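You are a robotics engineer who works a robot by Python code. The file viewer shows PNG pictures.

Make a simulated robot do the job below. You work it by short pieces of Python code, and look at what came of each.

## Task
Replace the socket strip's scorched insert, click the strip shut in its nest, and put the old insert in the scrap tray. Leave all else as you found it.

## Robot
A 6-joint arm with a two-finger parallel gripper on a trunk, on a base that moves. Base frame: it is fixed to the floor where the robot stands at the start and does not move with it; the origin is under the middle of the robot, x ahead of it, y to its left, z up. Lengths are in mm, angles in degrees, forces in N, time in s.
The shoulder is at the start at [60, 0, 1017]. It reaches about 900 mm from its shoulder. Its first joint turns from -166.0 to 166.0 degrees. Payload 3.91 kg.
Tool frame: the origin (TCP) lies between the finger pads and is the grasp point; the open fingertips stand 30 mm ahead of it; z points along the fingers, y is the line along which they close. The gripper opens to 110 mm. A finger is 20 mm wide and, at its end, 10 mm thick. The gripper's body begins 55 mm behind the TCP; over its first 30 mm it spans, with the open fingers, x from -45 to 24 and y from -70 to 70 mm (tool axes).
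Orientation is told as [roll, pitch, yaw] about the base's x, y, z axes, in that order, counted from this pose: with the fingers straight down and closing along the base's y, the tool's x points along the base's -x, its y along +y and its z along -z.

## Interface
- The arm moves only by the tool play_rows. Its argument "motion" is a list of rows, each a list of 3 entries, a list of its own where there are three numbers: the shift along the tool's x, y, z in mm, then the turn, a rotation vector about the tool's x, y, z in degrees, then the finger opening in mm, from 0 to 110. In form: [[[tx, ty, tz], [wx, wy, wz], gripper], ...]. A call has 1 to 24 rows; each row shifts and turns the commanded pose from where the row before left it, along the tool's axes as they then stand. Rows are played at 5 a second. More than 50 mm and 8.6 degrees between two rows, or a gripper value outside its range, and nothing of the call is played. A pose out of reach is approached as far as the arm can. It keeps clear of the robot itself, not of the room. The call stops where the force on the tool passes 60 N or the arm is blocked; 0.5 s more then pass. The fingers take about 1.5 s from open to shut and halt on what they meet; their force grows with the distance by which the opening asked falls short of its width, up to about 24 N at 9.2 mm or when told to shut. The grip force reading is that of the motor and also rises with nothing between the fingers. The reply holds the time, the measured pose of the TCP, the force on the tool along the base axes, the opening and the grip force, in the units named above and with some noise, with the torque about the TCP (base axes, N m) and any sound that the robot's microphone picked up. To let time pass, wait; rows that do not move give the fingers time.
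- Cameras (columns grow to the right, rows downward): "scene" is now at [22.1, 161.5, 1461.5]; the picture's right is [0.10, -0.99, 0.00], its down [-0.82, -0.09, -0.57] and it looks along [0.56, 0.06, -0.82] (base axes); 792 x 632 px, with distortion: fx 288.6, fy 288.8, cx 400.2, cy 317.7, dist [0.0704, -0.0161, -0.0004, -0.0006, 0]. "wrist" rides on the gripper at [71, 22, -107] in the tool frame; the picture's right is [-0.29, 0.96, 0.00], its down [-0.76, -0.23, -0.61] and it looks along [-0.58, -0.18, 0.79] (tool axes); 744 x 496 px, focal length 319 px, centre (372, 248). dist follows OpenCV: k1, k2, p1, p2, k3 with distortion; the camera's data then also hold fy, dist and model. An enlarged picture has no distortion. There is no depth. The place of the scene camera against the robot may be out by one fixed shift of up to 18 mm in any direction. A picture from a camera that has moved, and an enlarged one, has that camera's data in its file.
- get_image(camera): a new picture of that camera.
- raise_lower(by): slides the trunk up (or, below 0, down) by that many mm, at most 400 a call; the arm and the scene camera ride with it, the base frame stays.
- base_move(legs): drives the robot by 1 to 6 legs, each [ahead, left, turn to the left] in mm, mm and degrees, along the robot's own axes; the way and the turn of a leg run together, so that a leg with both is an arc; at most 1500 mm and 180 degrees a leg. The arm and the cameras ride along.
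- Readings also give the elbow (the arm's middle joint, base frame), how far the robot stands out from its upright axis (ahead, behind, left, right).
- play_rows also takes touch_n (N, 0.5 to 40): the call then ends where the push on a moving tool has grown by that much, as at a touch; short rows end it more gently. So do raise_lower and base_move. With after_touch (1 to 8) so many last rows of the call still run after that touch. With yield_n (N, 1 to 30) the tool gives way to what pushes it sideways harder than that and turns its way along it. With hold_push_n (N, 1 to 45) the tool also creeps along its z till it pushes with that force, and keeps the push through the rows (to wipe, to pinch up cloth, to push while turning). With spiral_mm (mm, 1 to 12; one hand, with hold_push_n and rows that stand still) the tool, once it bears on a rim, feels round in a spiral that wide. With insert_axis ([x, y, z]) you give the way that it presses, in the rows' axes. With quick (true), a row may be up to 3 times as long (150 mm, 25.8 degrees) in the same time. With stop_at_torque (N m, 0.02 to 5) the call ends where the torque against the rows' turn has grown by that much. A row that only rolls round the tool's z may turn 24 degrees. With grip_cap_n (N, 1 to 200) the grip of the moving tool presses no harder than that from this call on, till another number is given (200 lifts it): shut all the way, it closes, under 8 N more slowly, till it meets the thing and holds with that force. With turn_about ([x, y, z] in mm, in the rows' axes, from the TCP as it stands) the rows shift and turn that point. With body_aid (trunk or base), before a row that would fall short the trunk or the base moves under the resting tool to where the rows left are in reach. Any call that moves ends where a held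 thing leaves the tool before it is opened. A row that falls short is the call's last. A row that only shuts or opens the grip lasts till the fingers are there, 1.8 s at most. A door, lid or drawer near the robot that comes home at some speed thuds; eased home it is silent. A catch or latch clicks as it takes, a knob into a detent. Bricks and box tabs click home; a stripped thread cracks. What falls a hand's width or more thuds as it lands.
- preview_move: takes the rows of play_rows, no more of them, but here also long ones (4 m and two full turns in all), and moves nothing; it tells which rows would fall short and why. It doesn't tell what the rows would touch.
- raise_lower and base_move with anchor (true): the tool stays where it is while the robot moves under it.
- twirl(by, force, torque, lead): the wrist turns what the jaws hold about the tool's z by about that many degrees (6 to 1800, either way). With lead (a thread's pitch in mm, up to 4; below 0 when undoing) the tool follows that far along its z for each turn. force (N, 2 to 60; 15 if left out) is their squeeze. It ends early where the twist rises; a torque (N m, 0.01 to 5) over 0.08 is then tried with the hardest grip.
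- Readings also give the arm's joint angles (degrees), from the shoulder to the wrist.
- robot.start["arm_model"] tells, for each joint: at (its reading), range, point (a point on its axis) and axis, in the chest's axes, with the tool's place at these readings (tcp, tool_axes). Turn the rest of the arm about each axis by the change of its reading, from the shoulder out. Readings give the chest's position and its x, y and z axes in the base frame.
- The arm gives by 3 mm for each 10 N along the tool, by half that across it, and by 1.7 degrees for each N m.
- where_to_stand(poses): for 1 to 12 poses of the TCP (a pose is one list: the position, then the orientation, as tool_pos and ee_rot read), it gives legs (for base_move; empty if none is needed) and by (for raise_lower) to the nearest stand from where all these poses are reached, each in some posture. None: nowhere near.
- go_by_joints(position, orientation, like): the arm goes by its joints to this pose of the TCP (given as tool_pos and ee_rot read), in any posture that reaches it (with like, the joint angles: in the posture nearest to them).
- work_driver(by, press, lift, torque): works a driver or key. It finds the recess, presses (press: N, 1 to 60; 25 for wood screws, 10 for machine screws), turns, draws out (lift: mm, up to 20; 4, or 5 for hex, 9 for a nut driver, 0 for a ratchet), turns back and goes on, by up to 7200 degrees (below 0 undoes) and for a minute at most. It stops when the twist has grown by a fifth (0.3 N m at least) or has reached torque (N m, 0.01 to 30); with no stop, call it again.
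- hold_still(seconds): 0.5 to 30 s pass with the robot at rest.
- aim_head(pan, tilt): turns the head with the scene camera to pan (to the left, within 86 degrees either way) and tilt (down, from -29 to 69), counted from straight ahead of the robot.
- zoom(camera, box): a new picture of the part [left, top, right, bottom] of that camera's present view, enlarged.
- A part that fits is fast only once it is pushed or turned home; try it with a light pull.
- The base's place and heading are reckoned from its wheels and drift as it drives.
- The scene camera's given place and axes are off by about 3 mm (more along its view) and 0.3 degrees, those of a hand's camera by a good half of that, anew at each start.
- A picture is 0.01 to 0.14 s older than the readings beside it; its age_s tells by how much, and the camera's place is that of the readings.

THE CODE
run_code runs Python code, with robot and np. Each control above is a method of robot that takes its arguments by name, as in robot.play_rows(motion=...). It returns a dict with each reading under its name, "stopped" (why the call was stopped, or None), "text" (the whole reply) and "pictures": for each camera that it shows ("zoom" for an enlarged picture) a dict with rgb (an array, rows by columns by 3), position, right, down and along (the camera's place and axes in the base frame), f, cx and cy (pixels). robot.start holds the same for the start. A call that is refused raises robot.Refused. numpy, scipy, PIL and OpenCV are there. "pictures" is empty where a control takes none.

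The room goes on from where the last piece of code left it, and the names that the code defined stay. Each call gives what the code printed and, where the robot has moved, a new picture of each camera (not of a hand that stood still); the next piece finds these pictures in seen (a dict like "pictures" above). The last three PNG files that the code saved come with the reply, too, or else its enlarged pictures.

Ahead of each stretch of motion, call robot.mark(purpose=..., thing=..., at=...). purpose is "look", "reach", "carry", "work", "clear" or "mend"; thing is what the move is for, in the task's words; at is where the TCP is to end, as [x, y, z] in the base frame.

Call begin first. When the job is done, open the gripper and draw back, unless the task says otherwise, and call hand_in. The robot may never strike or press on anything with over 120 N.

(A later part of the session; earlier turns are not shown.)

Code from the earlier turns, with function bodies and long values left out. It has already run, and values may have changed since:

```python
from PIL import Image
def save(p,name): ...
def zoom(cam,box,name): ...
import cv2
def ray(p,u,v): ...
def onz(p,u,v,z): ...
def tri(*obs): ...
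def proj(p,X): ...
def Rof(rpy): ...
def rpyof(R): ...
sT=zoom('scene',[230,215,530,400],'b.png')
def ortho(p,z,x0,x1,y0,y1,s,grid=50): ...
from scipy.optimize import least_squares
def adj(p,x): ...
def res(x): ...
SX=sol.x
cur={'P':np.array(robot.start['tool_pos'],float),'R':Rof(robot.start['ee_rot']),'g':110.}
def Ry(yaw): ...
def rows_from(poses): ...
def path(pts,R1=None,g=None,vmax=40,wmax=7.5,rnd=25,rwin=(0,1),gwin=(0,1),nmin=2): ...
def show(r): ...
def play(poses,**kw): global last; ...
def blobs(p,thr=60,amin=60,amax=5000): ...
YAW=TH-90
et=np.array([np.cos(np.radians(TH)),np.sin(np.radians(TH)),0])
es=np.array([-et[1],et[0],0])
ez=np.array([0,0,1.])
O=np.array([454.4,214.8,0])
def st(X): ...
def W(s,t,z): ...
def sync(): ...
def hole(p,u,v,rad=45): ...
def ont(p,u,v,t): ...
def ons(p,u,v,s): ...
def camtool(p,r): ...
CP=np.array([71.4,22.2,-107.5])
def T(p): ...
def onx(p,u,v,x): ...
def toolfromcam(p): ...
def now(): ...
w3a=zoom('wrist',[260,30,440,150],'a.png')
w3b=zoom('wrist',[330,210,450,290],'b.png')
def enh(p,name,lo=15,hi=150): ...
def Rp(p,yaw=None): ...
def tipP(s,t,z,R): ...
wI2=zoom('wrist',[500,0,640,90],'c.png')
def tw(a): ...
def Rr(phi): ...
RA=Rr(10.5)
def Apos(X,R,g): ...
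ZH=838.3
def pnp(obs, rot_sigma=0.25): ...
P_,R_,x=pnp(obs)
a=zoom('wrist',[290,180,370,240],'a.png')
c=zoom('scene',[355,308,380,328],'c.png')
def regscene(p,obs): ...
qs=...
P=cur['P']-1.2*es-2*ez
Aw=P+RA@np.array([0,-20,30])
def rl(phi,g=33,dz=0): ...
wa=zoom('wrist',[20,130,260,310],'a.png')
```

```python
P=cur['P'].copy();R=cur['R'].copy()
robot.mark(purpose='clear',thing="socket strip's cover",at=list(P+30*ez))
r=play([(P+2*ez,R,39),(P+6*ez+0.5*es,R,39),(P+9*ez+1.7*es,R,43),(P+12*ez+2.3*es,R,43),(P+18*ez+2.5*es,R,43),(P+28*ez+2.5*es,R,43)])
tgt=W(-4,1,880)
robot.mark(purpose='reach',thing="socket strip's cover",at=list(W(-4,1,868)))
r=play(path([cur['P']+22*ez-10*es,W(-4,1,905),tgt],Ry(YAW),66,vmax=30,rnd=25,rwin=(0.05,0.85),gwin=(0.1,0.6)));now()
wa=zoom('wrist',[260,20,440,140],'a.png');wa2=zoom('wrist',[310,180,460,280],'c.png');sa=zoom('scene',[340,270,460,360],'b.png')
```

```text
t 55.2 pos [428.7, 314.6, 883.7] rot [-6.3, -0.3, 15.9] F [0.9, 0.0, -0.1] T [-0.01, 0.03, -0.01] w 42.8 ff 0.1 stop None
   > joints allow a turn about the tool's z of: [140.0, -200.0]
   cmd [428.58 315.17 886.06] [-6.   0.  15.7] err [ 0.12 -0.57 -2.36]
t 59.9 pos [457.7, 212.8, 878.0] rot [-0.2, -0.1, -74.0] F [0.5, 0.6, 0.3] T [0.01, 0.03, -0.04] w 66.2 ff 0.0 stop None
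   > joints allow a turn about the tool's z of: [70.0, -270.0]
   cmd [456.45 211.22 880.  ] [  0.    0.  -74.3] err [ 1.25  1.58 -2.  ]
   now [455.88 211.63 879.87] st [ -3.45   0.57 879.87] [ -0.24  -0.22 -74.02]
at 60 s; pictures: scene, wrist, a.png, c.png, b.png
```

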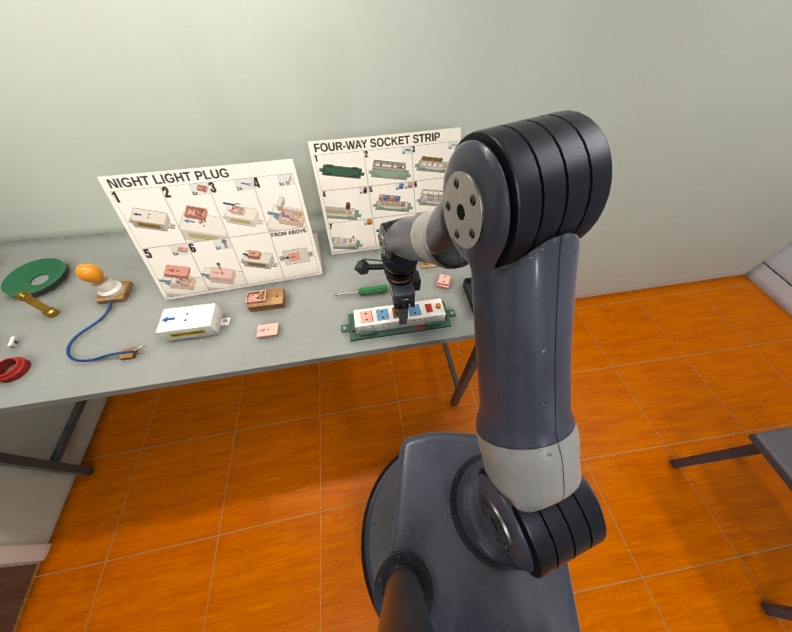

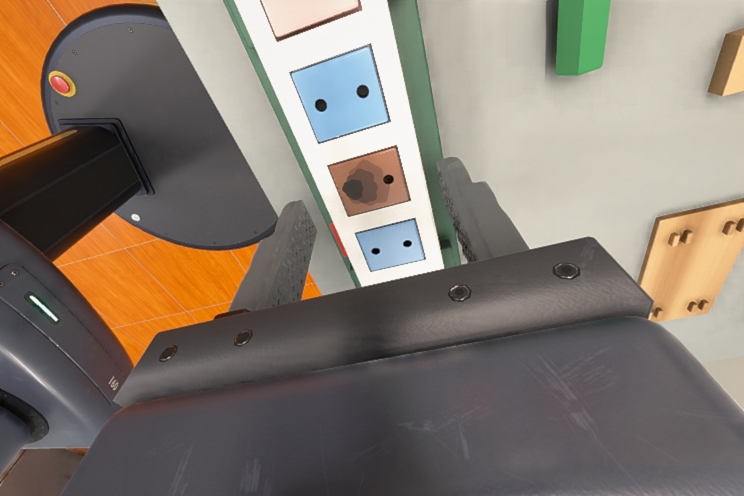

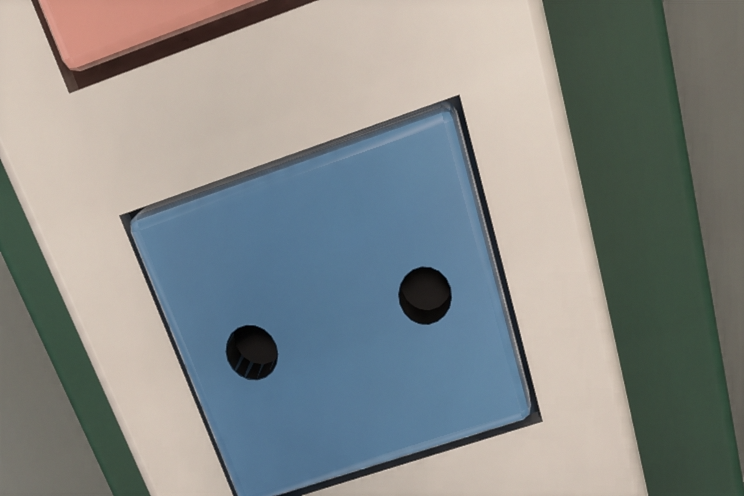

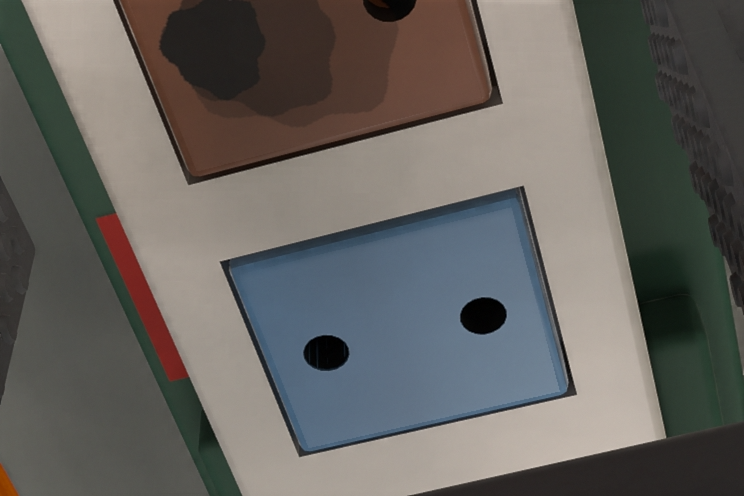

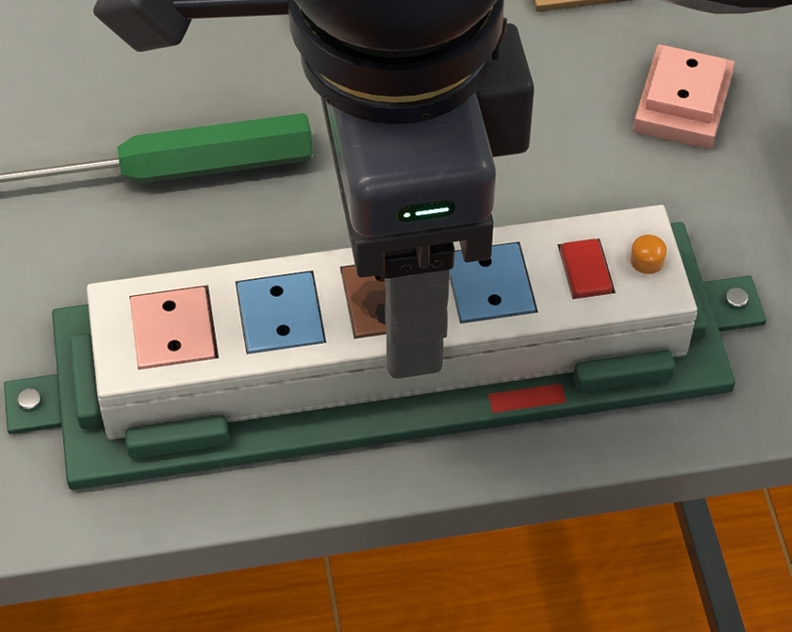

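```python
def blue_obs(pa,pb,x=np.zeros(6),ra=55,rb=50):
    return [(p,*hole(p,*proj(adj(p,x),W(s,t,ZH)),rr),W(s,t,ZH)) for p,s,rr in((pa,42,ra),(pb,-42,rb)) for t in(-9.5,9.5)]
print('first grip');P3,R3,x3=pnp(blue_obs(w3a,w3b,ra=65,rb=60))
print('now');ob=blue_obs(wa,wa2);P_,R_,x=pnp(ob)
q=adj(wa,x);q2=adj(wa2,x)
for z in(836,837,838):
    C=[st(onz(q,u,v,z))[:2] for u,v in[(119,216),(459,95),(542,421)]]+[st(onz(q2,u,v,z))[:2] for u,v in[(220,262),(524,186),(577,394),(299,457)]];print(z,np.array(C).round(2).tolist())
print('cmd-true',st(cur['P'])-st(P_))
def orthost(p,z,s0,s1,t0,t1,k,grid=50):
    S,Tt=np.meshgrid(np.arange(s1,s0,-1/k),np.arange(t1,t0,-1/k))
    X=O+S[...,None]*es+Tt[...,None]*et+z*ez;uv=proj(p,X).astype(np.float32)
    im=cv2.remap(p['rgb'],uv[...,0],uv[...,1],cv2.INTER_CUBIC)
    if grid:
        for t in np.arange(np.ceil(t0/grid)*grid,t1,grid):
            v=int(round((t1-t)*k));cv2.line(im,(0,v),(im.shape[1],v),(255,255,0),1);cv2.putText(im,str(int(t)),(2,v-2),0,0.4,(255,255,0))
        for s in np.arange(np.ceil(s0/grid)*grid,s1,grid):
            u=int(round((s1-s)*k));cv2.line(im,(u,0),(u,im.shape[0]),(255,255,0),1);cv2.putText(im,str(int(s)),(u+2,12),0,0.4,(255,255,0))
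    return im
im=orthost(adj(sT,SX),797,-320,400,-100,340,1.6)
cv2.rectangle(im,(int((400-262)*1.6),int((340-192)*1.6)),(int((400-27)*1.6),int((340-138)*1.6)),(255,0,0),1)
Image.fromarray(im).save('a.png')
```

```text
first grip
   pnp [-2.02  1.68 -0.44 -0.14 -0.07 -0.22] rms 0.10166853210361255 TCP st [ -5.96  -0.09 857.99] [  0.04  -0.34 -74.21]
now
   pnp [-0.91  1.13 -1.64 -0.12 -0.05 -0.18] rms 0.10229732729538239 TCP st [ -4.31  -0.01 874.4 ] [ -0.23  -0.35 -74.21]
836 [[57.34, -17.84], [57.3, 17.83], [25.79, 17.76], [-27.53, -17.92], [-27.48, 17.72], [-58.84, 17.67], [-58.97, -18.02]]
837 [[57.42, -17.57], [57.38, 17.86], [26.09, 17.79], [-26.87, -17.65], [-26.83, 17.75], [-57.98, 17.7], [-58.11, -17.75]]
838 [[57.51, -17.3], [57.47, 17.89], [26.38, 17.82], [-26.22, -17.38], [-26.18, 17.78], [-57.12, 17.73], [-57.25, -17.48]]
cmd-true [0.31 1.01 5.6 ]
at 60 s; pictures: a.png
```

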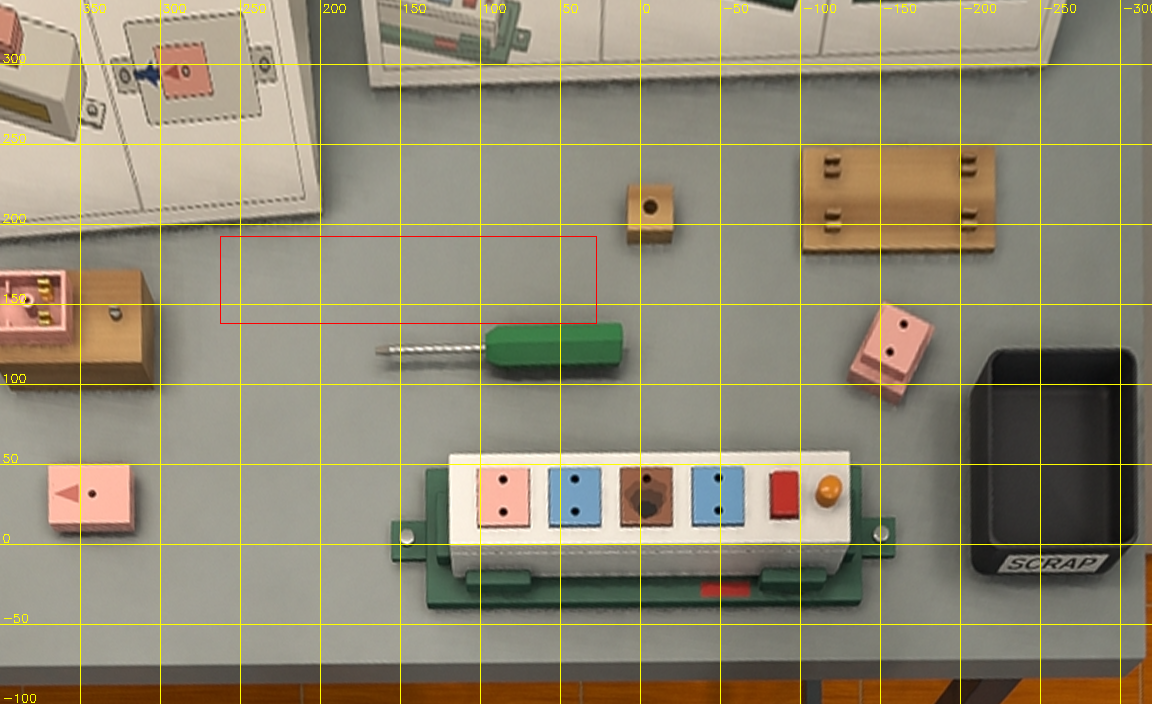

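```python
RG=Ry(YAW);PG=cur['P']-13.4*ez
r=play(path([PG],RG,60,vmax=6)+[(PG,RG,60),(PG,RG,42),(PG,RG,42)])
g1a=zoom('wrist',[260,30,440,150],'a.png');g1b=zoom('wrist',[330,205,450,285],'b.png')
Pg,Rg,xg=pnp(blue_obs(g1a,g1b,ra=65,rb=60));print('cmd-true',st(cur['P'])-st(Pg))
robot.mark(purpose='carry',thing="socket strip's cover",at=list(W(162,167,835)))
r=play([(PG+k*ez,RG,42) for k in (1.5,4,7,11,15,20,25)],touch_n=8)
g2=zoom('wrist',[230,0,490,290],'a.png');sa=zoom('scene',[340,270,460,360],'b.png')
```

```text
t 61.5 pos [458.1, 212.1, 865.2] rot [0.1, -0.3, -74.1] F [-0.4, 0.7, 0.9] T [0.02, 0.05, -0.01] w 53.4 ff 24.4 stop None
   > mean force: [0.11, 0.1, 0.73]
   > joints allow a turn about the tool's z of: [70.0, -270.0]
   cmd [456.45 211.22 866.6 ] [  0.    0.  -74.3] err [ 1.65  0.88 -1.4 ]
   pnp [-1.39  1.26 -0.05 -0.1  -0.03 -0.14] rms 0.09115089153393768 TCP st [ -4.68  -0.34 861.6 ] [  0.05  -0.52 -74.23]
cmd-true [0.68 1.34 5.  ]
t 63.4 pos [457.0, 213.4, 889.3] rot [0.0, -0.3, -74.1] F [0.0, -0.1, 0.7] T [0.0, -0.03, -0.01] w 53.4 ff 23.9 stop None
   > joints allow a turn about the tool's z of: [70.0, -270.0]
   cmd [456.45 211.22 891.6 ] [  0.    0.  -74.3] err [ 0.55  2.18 -2.3 ]
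at 63 s; pictures: scene, wrist, a.png, b.png
```

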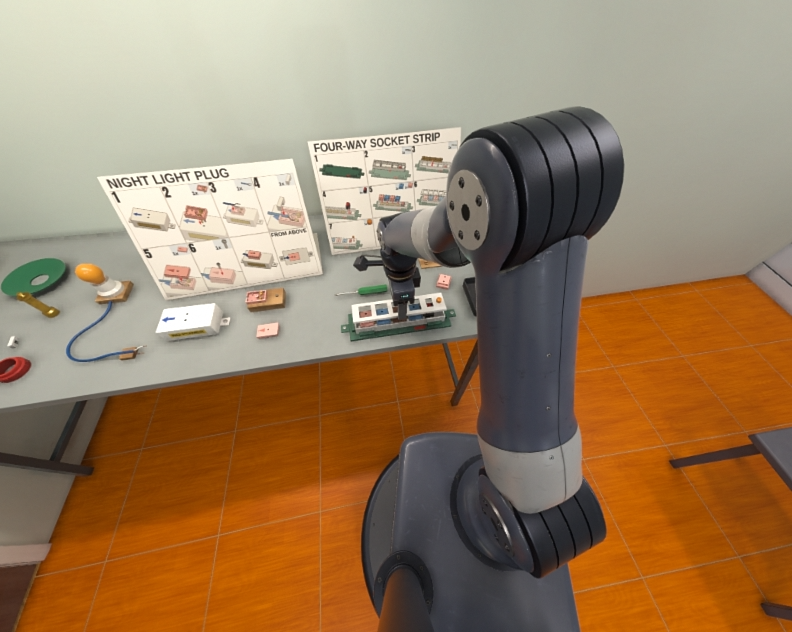

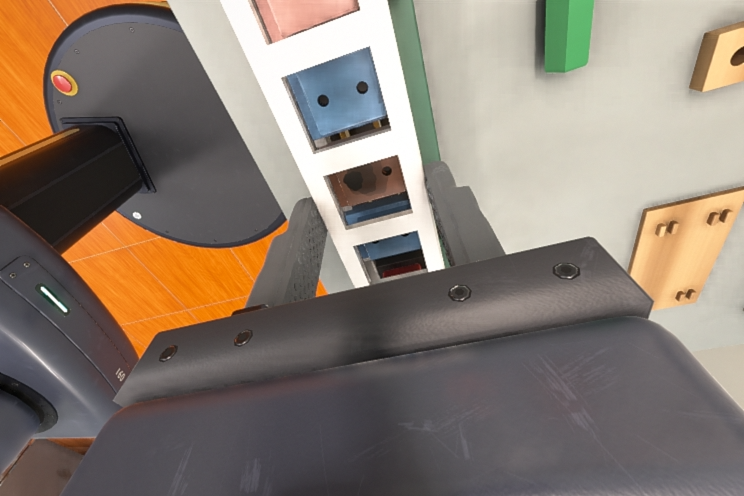

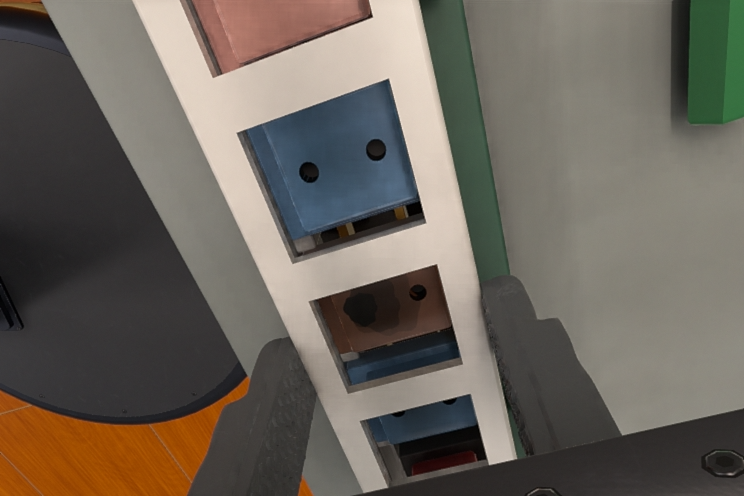

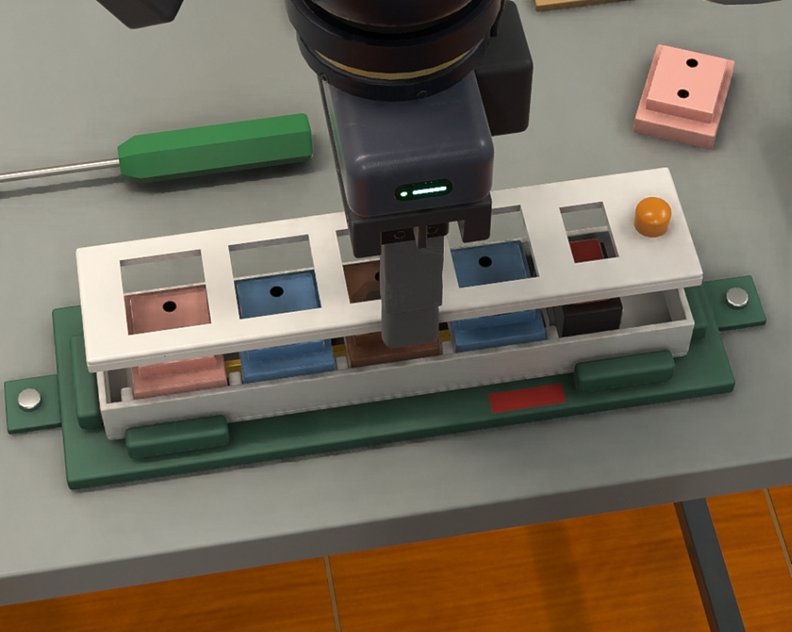

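```python
RC=Ry(YAW+12);PC=W(158,166,835)
r=play(path([cur['P']+12*ez+10*et+8*es,PC+65*ez,PC+26*ez],RC,42,vmax=32,rnd=30,rwin=(0.1,0.8)));now()
wa=zoom('wrist',[100,0,744,330],'a.png');sa=zoom('scene',[270,220,410,330],'b.png');sb=zoom('scene',[345,285,455,350],'c.png')
```

```text
t 66.2 pos [573.5, 413.0, 859.5] rot [0.2, 0.1, -62.6] F [-0.5, 0.7, -0.2] T [0.0, 0.04, 0.0] w 53.4 ff 24.1 stop None
   > joints allow a turn about the tool's z of: [70.0, -270.0]
   cmd [571.45 411.82 861.  ] [  0.    0.  -62.3] err [ 2.05  1.18 -1.5 ]
   now [571.54 413.27 859.46] st [159.37 166.48 859.46] [  0.12  -0.09 -62.51]
at 66 s; pictures: scene, wrist, a.png, b.png, c.png
```

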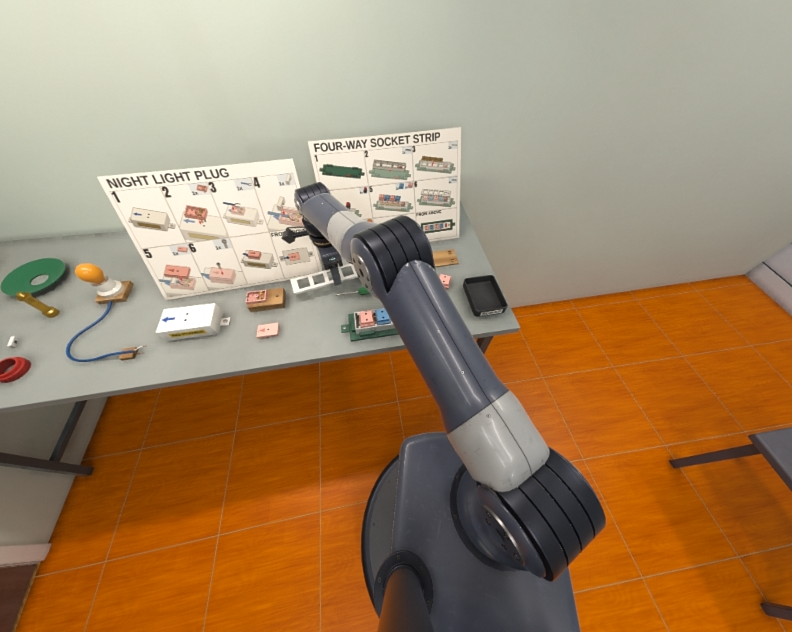

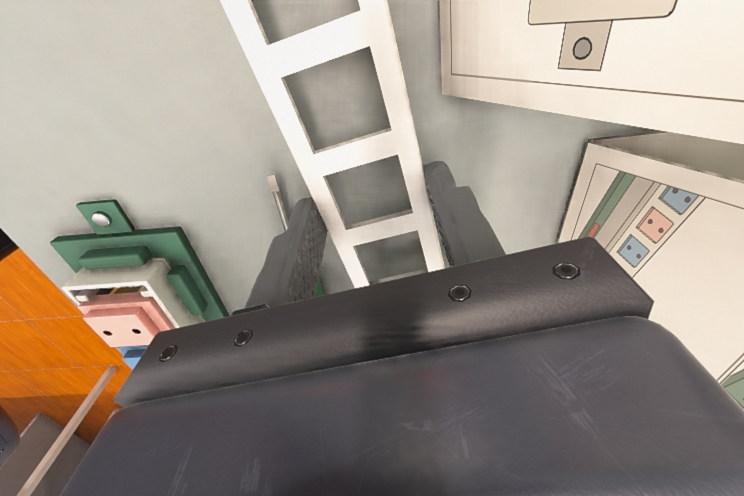

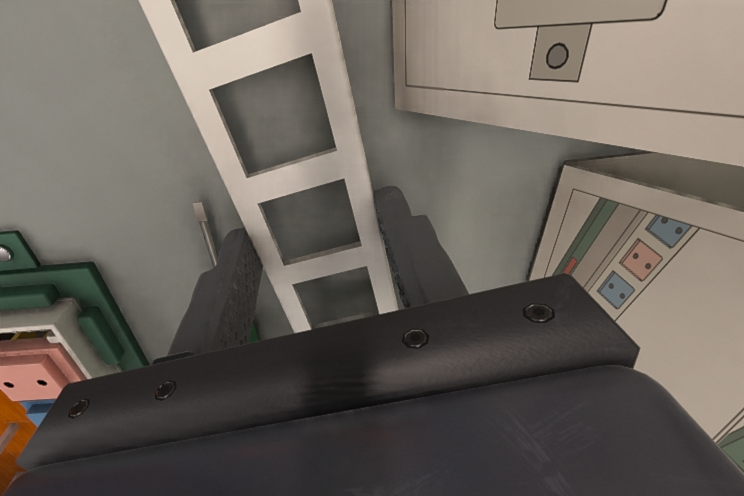

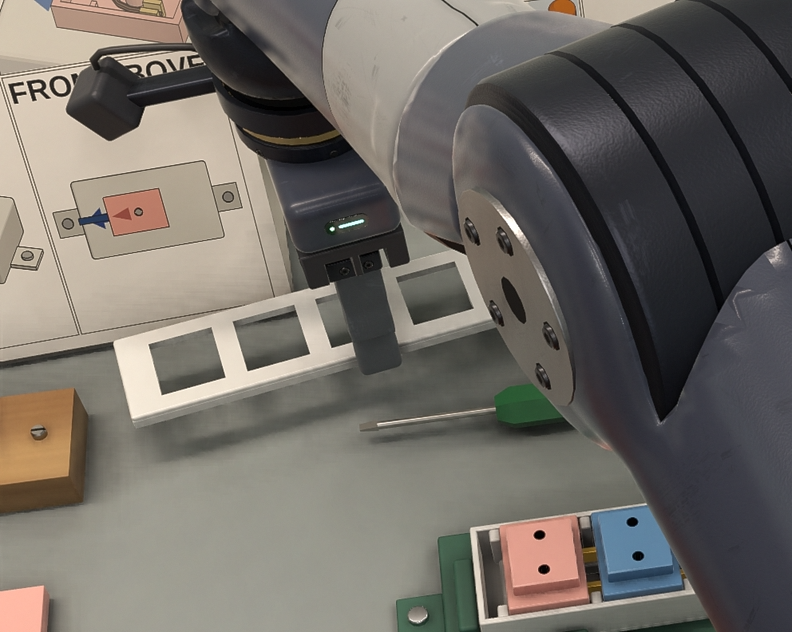

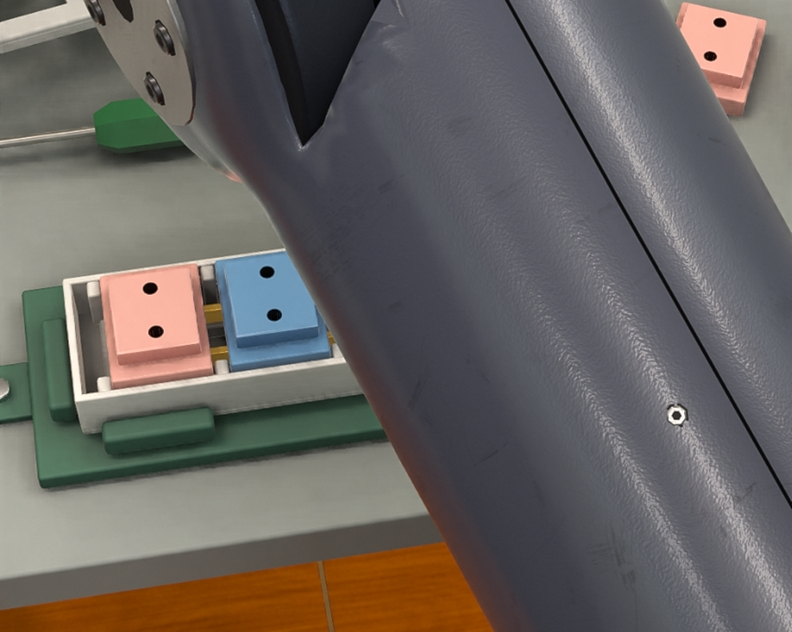

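```python
w=seen['wrist'];Pn,Rn=toolfromcam(w)
c0=onz(w,443,95,798);tipx=onz(w,271,175,807)
print('sheet corner',Rn.T@(c0-Pn),st(c0),'driver',Rn.T@(tipx-Pn))
s0=adj(robot.start['pictures']['scene'],SX);o,d1=ray(s0,322,275);_,d2=ray(s0,293,159);n=np.cross(d1,d2)
for uv in[(600,120),(744,143)]:
    X=W(*ons(w,*uv,st(c0)[0]));print('edge',st(X),Rn.T@(X-Pn+26*ez))
print(ons(s0,293,159,200))
```

```text
sheet corner [27.62 45.07 61.52] [195.54 205.1  798.  ] driver [ 17.44 -50.78  52.33]
edge [195.54 248.31 854.  ] [ 18.67  87.54 -20.38]
edge [195.54 270.03 882.24] [ 14.19 108.86 -48.56]
[ 200.    306.27 1083.36]
at 66 s; pictures: none, as the robot has not moved
```

```python
PC=PC-2*et
r=play([(PC+k*ez,RC,42) for k in (23,18,13,9,6,4,3,2,1,0,-1,-2,-3)],touch_n=3);now()
sa=zoom('scene',[280,250,380,330],'b.png')
```

```text
t 69.7 pos [570.3, 411.5, 833.0] rot [0.1, -0.3, -62.0] F [0.2, -0.7, 0.1] T [-0.07, -0.04, 0.02] w 53.4 ff 24.1 stop stopped in row 13: the force on the tool changed by as much as was asked; the commanded pose now lies on the row's line, as far along as the tool got
   > joints allow a turn about the tool's z of: [70.0, -270.0]
   > stopped in row 13: the force on the tool changed by as much as was asked; the commanded pose now lies on the row's line, as far along as the tool got
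   now [569.38 411.55 831.44] st [158.29 163.93 831.44] [  0.08  -0.3  -61.87]
at 70 s; pictures: scene, wrist, b.png
```

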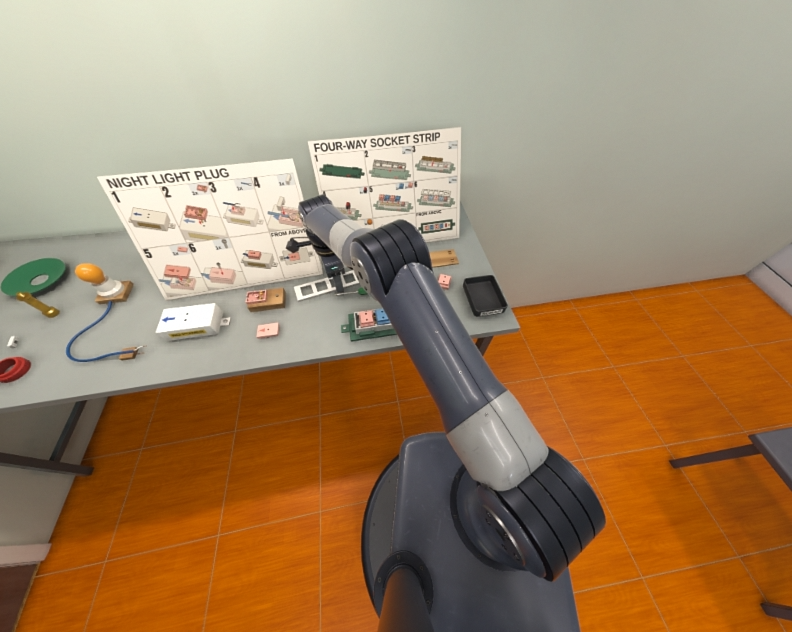

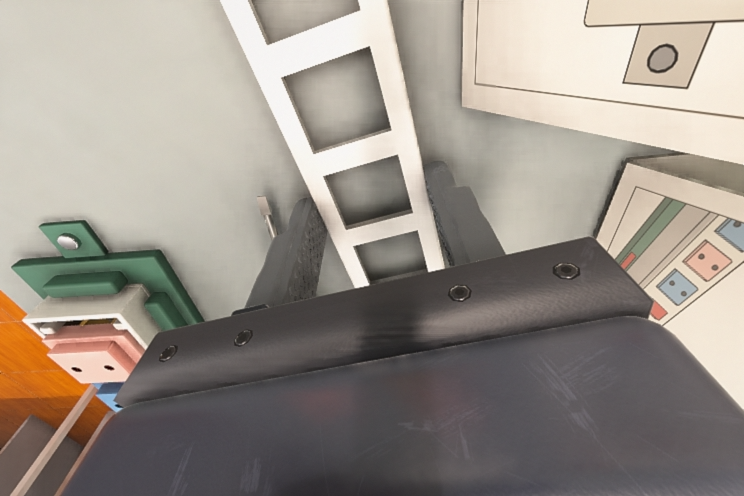

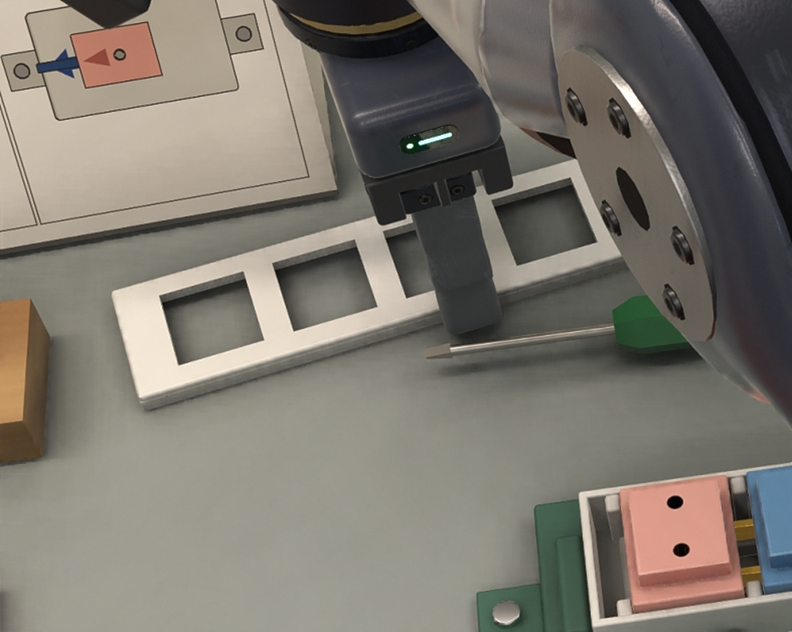

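```python
PC[2]=833.8;cur.update(P=PC.copy(),R=RC)
robot.mark(purpose='clear',thing="socket strip's cover",at=list(PC+40*ez))
r=play([(PC,RC,63)])
cvr=zoom('wrist',[250,20,490,290],'c.png')
tgt=W(0.7,1.3,882)
robot.mark(purpose='reach',thing='scorched insert',at=list(W(0.7,1.3,868)))
r=play(path([PC+70*ez,W(0.7,1.3,910),tgt],RG,46,vmax=36,rnd=35,rwin=(0.2,0.8),gwin=(0.25,0.7)));now()
wa=zoom('wrist',[260,20,440,140],'a.png');wa2=zoom('wrist',[310,180,460,280],'c.png');wo=zoom('wrist',[280,110,480,250],'a.png');sa=zoom('scene',[340,270,460,360],'b.png')
P_,R_,x=pnp(blue_obs(wa,wa2));print('cmd-true',st(cur['P'])-st(P_))
```

```text
t 70.2 pos [570.4, 412.8, 832.1] rot [0.0, -0.4, -62.0] F [-1.1, 0.8, -0.1] T [0.01, -0.01, -0.02] w 63.3 ff 0.1 stop None
   > mean force: [0.02, -0.2, 0.14]
   > joints allow a turn about the tool's z of: [70.0, -270.0]
   cmd [569.53 411.28 833.8 ] [  0.    0.  -62.3] err [ 0.87  1.52 -1.7 ]
t 72.9 pos [456.3, 217.0, 881.0] rot [0.1, -0.3, -74.2] F [-0.5, -0.1, -0.4] T [-0.02, -0.02, 0.01] w 46.7 ff 0.0 stop None
   > joints allow a turn about the tool's z of: [70.0, -270.0]
   cmd [455.46 215.83 882.  ] [  0.    0.  -74.3] err [ 0.84  1.17 -1.  ]
   now [453.66 215.41 880.55] st [  0.79  -0.55 880.55] [  0.12  -0.56 -74.21]
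   pnp [-0.16  1.99  0.1  -0.1  -0.02 -0.22] rms 0.07982429024619116 TCP st [  0.61  -0.26 876.8 ] [  0.11  -0.65 -74.44]
cmd-true [0.09 1.56 5.2 ]
at 73 s; pictures: scene, wrist, c.png, a.png, b.png
```

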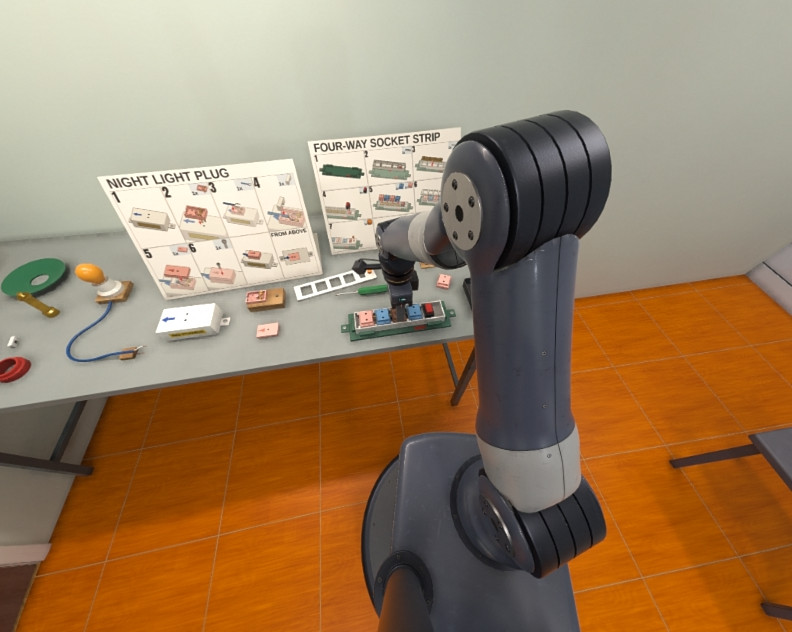

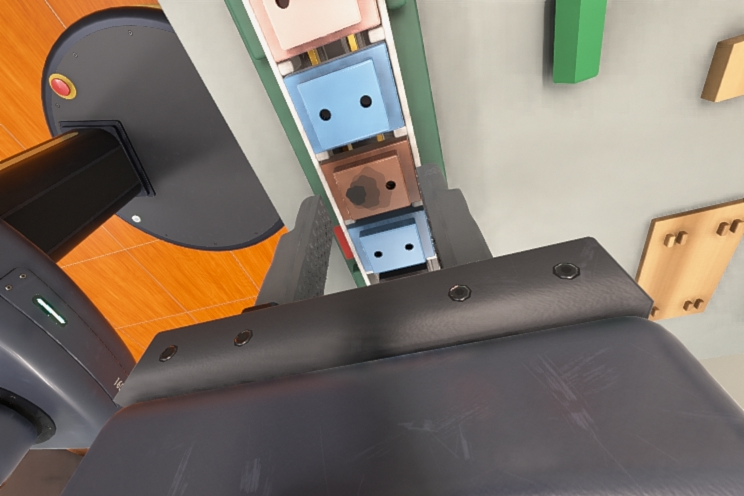

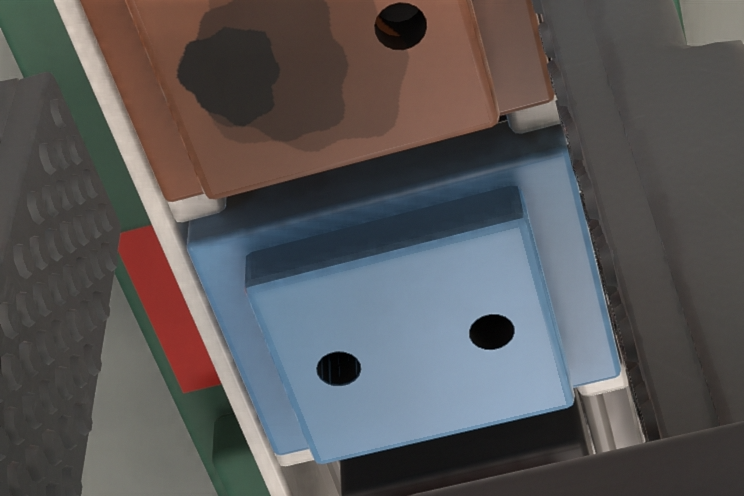

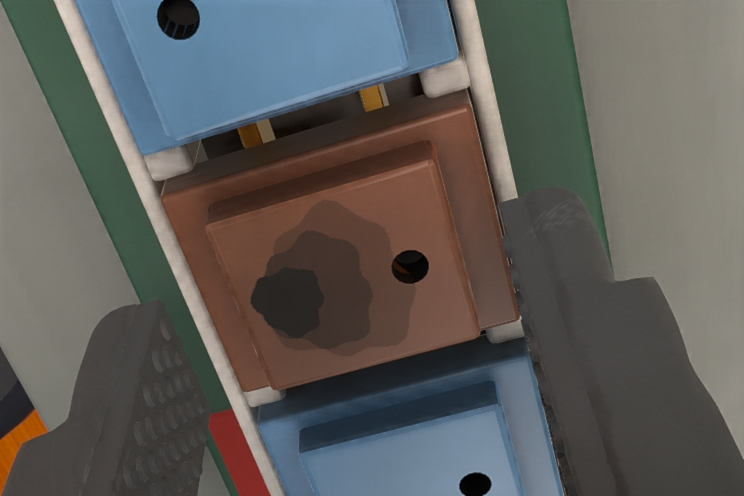

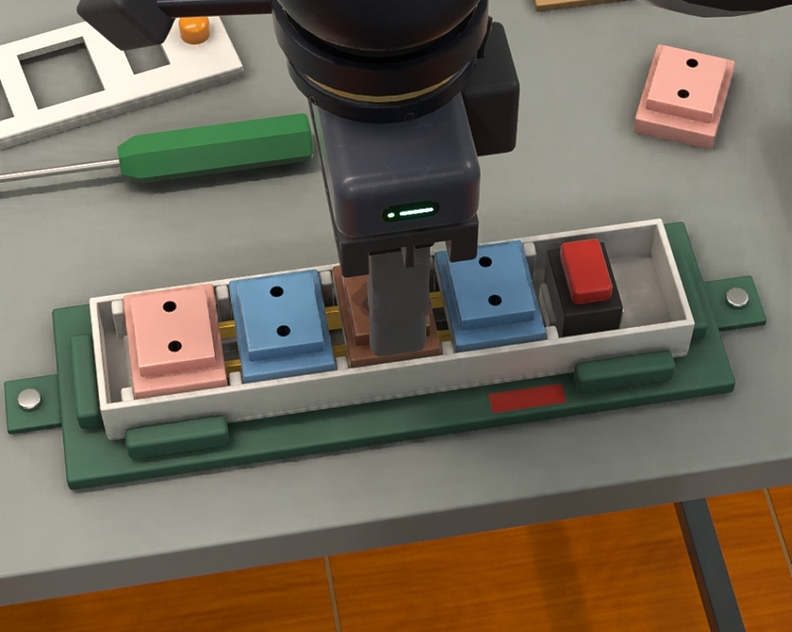

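```python
q=adj(wa2,x);s_=st(onz(q,385,252,ZH))[0];zf=ons(q,381,219,s_)[2];print('face',s_,'flange z',zf)
PI=cur['P']-(876.8-(max(zf,831)+1.3+30))*ez-0.5*es+0.2*et
r=play(path([PI],RG,42,vmax=6)+[(PI,RG,42)],touch_n=5)
assert not r['stopped']
r=play([(PI,RG,22),(PI,RG,22)])
i1a=zoom('wrist',[260,40,440,160],'a.png');i1b=zoom('wrist',[330,210,450,290],'b.png');iold=zoom('wrist',[300,140,460,250],'c.png')
Pi,Ri,xi=pnp(blue_obs(i1a,i1b,ra=65,rb=50));print('cmd-true',st(cur['P'])-st(Pi))
PT=W(-250,38,846)
robot.mark(purpose='carry',thing='scorched insert',at=list(PT))
r=play([(PI+k*ez,RG,22) for k in (1.5,4,7,11,16,22)],touch_n=8)
wa=zoom('wrist',[260,60,500,280],'a.png');sa=zoom('scene',[340,270,460,360],'b.png')
```

```text
face -27.090241098979398 flange z 831.4177176230899
t 74.1 pos [455.6, 216.9, 866.4] rot [0.0, -0.4, -74.2] F [-0.1, -0.2, -0.5] T [-0.03, 0.01, -0.01] w 43.4 ff 0.1 stop None
   > joints allow a turn about the tool's z of: [70.0, -270.0]
   cmd [455.79 215.4  867.92] [  0.    0.  -74.3] err [-0.19  1.5  -1.52]
t 75.1 pos [455.9, 216.4, 866.9] rot [-0.1, -0.2, -74.2] F [-0.3, -1.1, 0.1] T [-0.03, 0.02, 0.03] w 33.2 ff 24.3 stop None
   > mean force: [-0.28, -0.05, 0.32]
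   > joints allow a turn about the tool's z of: [70.0, -270.0]
   cmd [455.79 215.4  867.92] [  0.    0.  -74.3] err [ 0.11  1.   -1.02]
   pnp [-1.    0.25 -0.65 -0.15 -0.07 -0.31] rms 0.09266050703879829 TCP st [  0.24   0.64 862.8 ] [ -0.12  -0.47 -74.41]
cmd-true [-0.04  0.86  5.12]
t 76.8 pos [455.4, 215.6, 887.6] rot [0.0, -0.2, -74.2] F [0.3, 0.5, 0.1] T [0.03, -0.02, -0.01] w 33.2 ff 24.0 stop None
   > joints allow a turn about the tool's z of: [70.0, -270.0]
   cmd [455.79 215.4  889.92] [  0.    0.  -74.3] err [-0.39  0.2  -2.32]
at 77 s; pictures: scene, wrist, c.png, a.png, b.png
```

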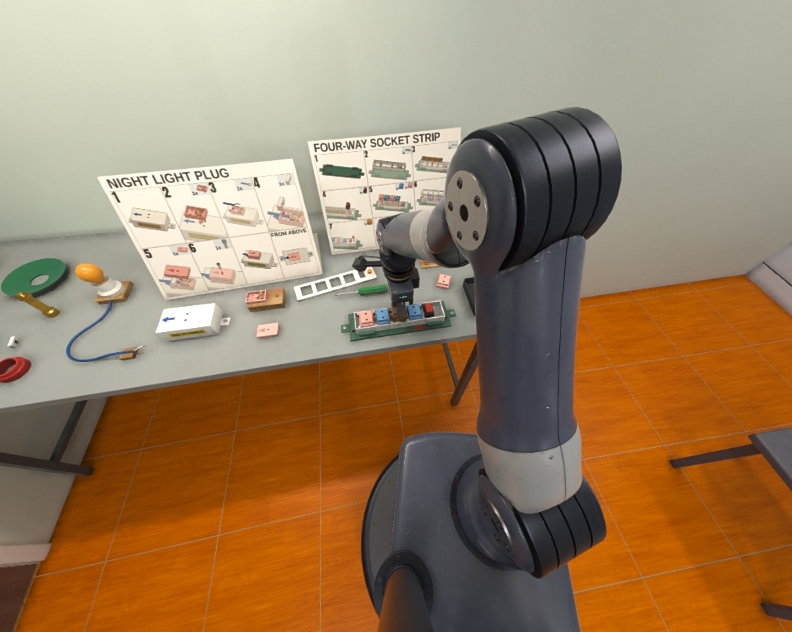

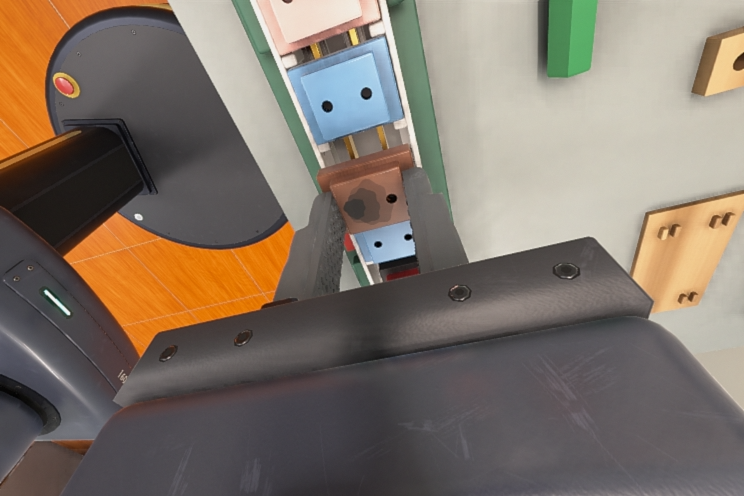

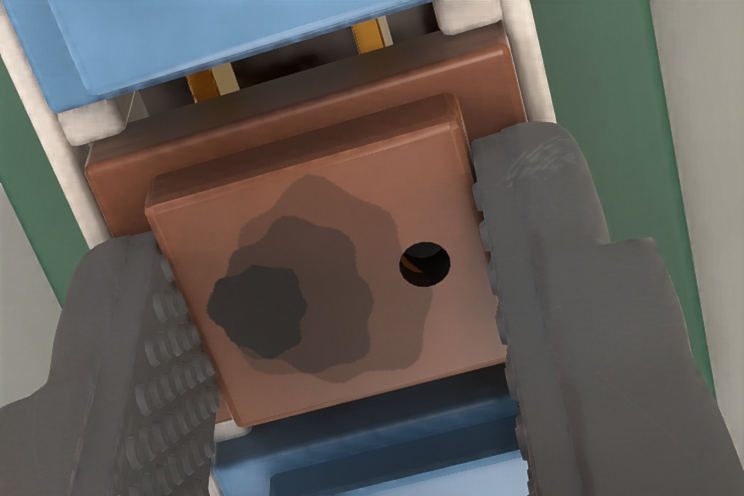

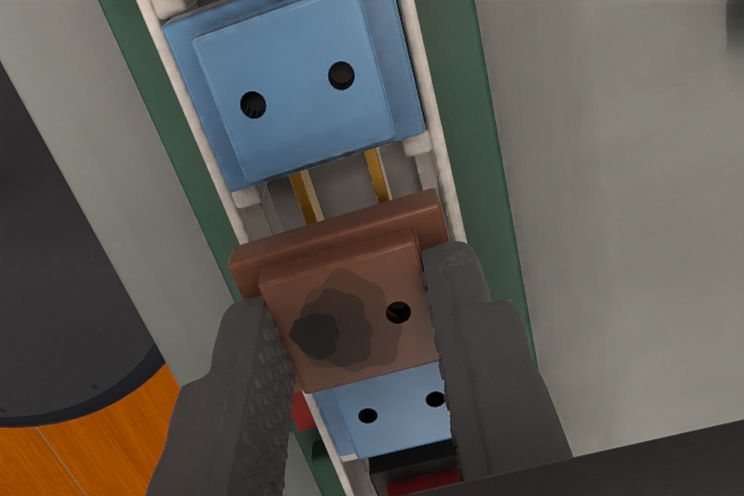

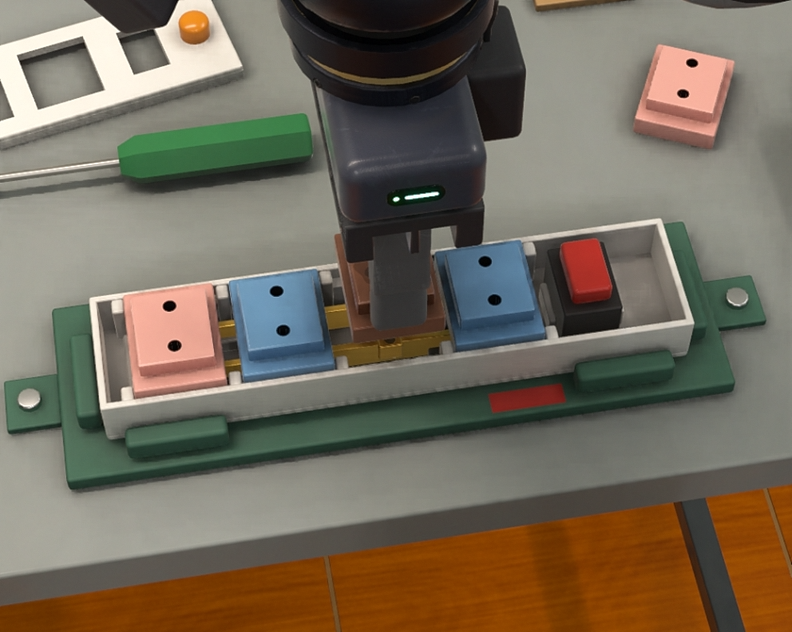

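```python
r=play(path([PI+50*ez,PT+66*ez,PT+10*ez],RG,22,vmax=38,rnd=35))
r=play([(PT+k*ez,RG,22) for k in (7,4.5,3,2,1,0,-1,-2,-3,-4)],touch_n=3);now()
sa=zoom('scene',[420,260,520,340],'b.png');se=zoom('scene',[372,296,424,338],'a.png')
```

```text
t 79.5 pos [559.7, -16.3, 856.4] rot [0.0, -0.2, -74.2] F [0.9, -1.3, -0.7] T [0.04, 0.03, -0.01] w 33.2 ff 24.5 stop None
   > joints allow a turn about the tool's z of: [100.0, -240.0]
   cmd [558.63 -15.59 856.  ] [  0.    0.  -74.3] err [ 1.07 -0.71  0.4 ]
t 81.7 pos [559.3, -14.5, 845.9] rot [0.0, -0.2, -74.2] F [-0.2, 0.3, 0.8] T [0.0, 0.03, -0.01] w 33.2 ff 23.8 stop stopped in row 9: the force on the tool changed by as much as was asked; the commanded pose now lies on the row's line, as far along as the tool got
   > joints allow a turn about the tool's z of: [100.0, -240.0]
   > stopped in row 9: the force on the tool changed by as much as was asked; the commanded pose now lies on the row's line, as far along as the tool got
   now [559.02 -16.73 845.37] st [-251.2    38.06  845.37] [ -0.06  -0.2  -74.16]
at 82 s; pictures: scene, wrist, b.png, a.png
```

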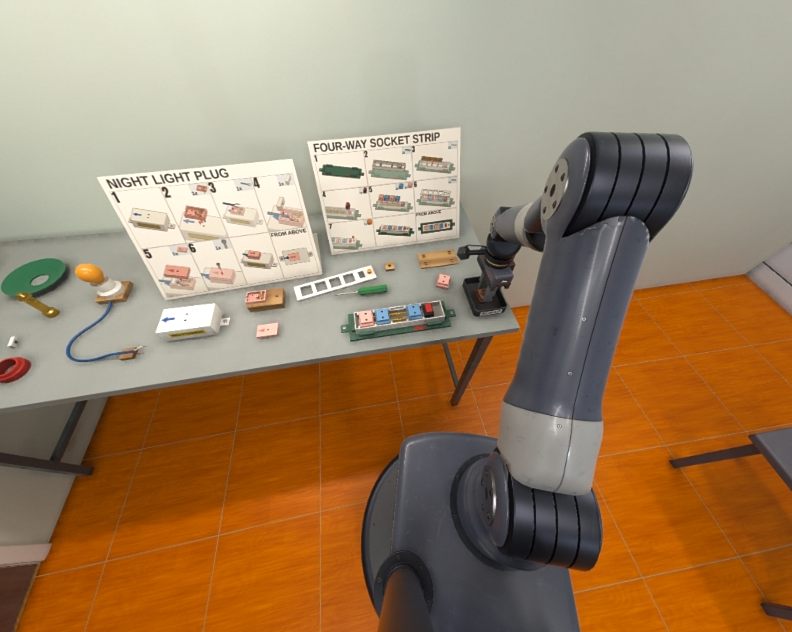

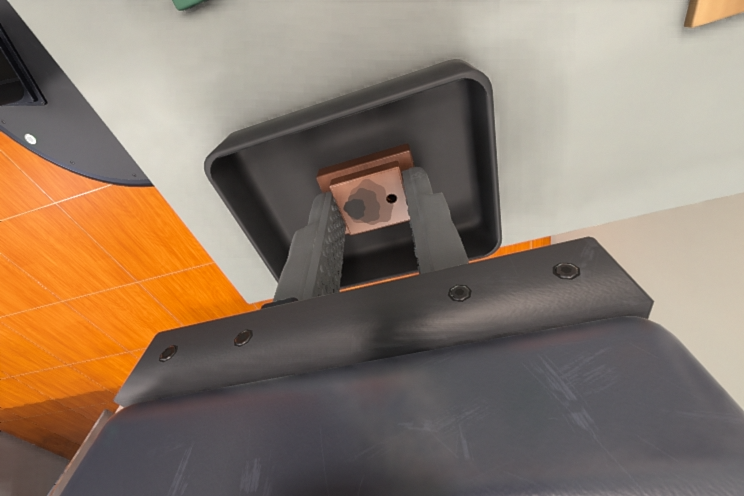

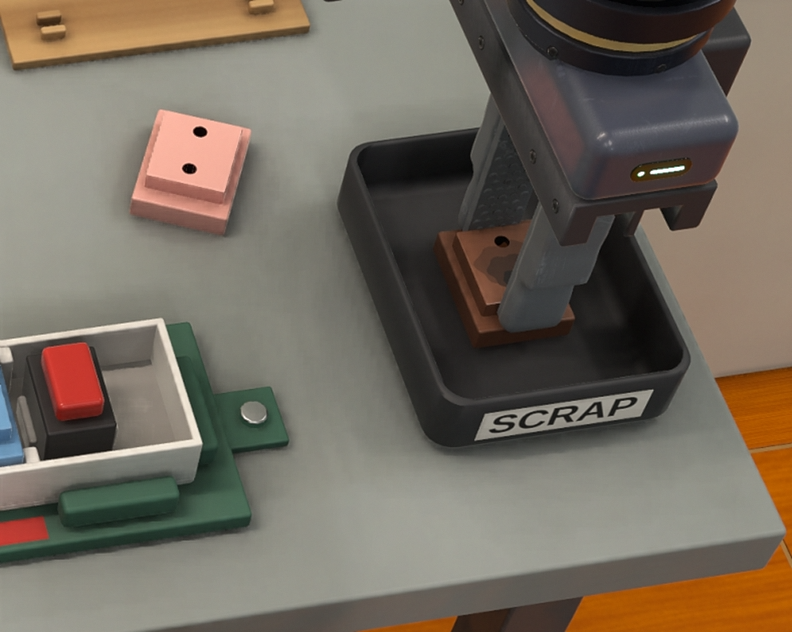

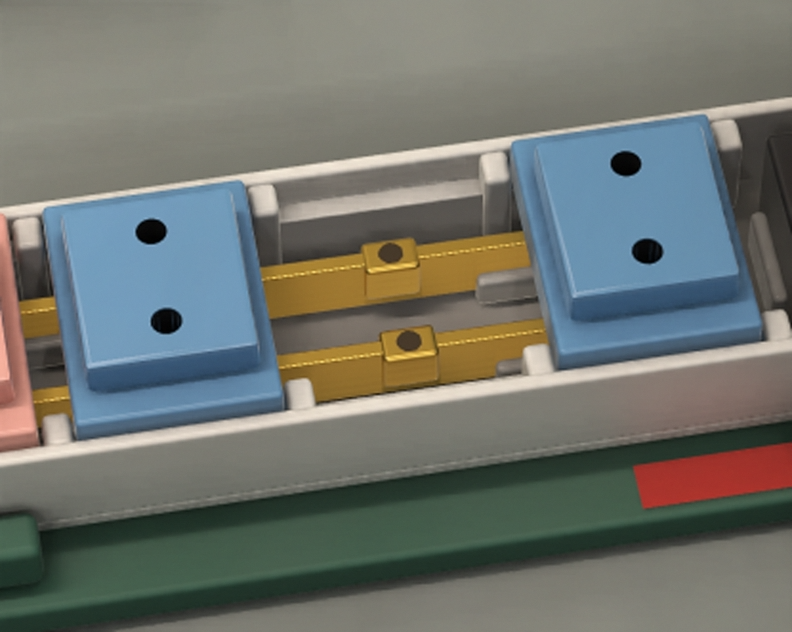

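```python
PT[2]=845.4;cur.update(P=PT.copy(),R=RG)
robot.mark(purpose='clear',thing='scorched insert',at=list(PT+40*ez))
r=play([(PT,RG,46)])
h=[onz(wI2,288.5,81,814),onz(wI2,504.5,115,814)];d=h[1]-h[0];print(h,np.linalg.norm(d),np.degrees(np.arctan2(d[1],d[0])))
yn=np.degrees(np.arctan2(d[1],d[0]))-90;RN=Ry(yn);PN=(h[0]+h[1])/2;PN[2]=843
robot.mark(purpose='reach',thing='new insert',at=list(PN))
r=play(path([PT+50*ez,PN+48*ez,PN+16*ez],RN,46,vmax=28,rnd=22,rwin=(0.2,0.85)));now()
wn=zoom('wrist',[290,120,470,240],'a.png')
```

```text
t 82.3 pos [559.9, -14.7, 844.7] rot [-0.1, -0.2, -74.2] F [0.3, -0.1, -0.2] T [0.0, 0.02, 0.01] w 46.0 ff 0.2 stop None
   > mean force: [0.07, -0.37, 0.18]
   > joints allow a turn about the tool's z of: [100.0, -240.0]
   cmd [558.63 -15.59 845.4 ] [  0.    0.  -74.3] err [ 1.27  0.89 -0.7 ]
[array([593.83,  97.27, 814.  ]), array([612.18,  93.75, 814.  ])] 18.68163840869682 -10.861257801768815
t 84.5 pos [604.9, 97.7, 859.0] rot [-0.1, -0.2, -101.0] F [0.2, -0.8, -0.7] T [0.02, 0.0, -0.01] w 46.0 ff 0.0 stop None
   > joints allow a turn about the tool's z of: [60.0, -280.0]
   cmd [603.01  95.51 859.  ] [   0.      0.   -100.86] err [1.89 2.19 0.  ]
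   now [602.82  95.92 858.65] st [-154.61  110.71  858.65] [  -0.17   -0.23 -100.88]
at 85 s; pictures: scene, wrist, a.png
```

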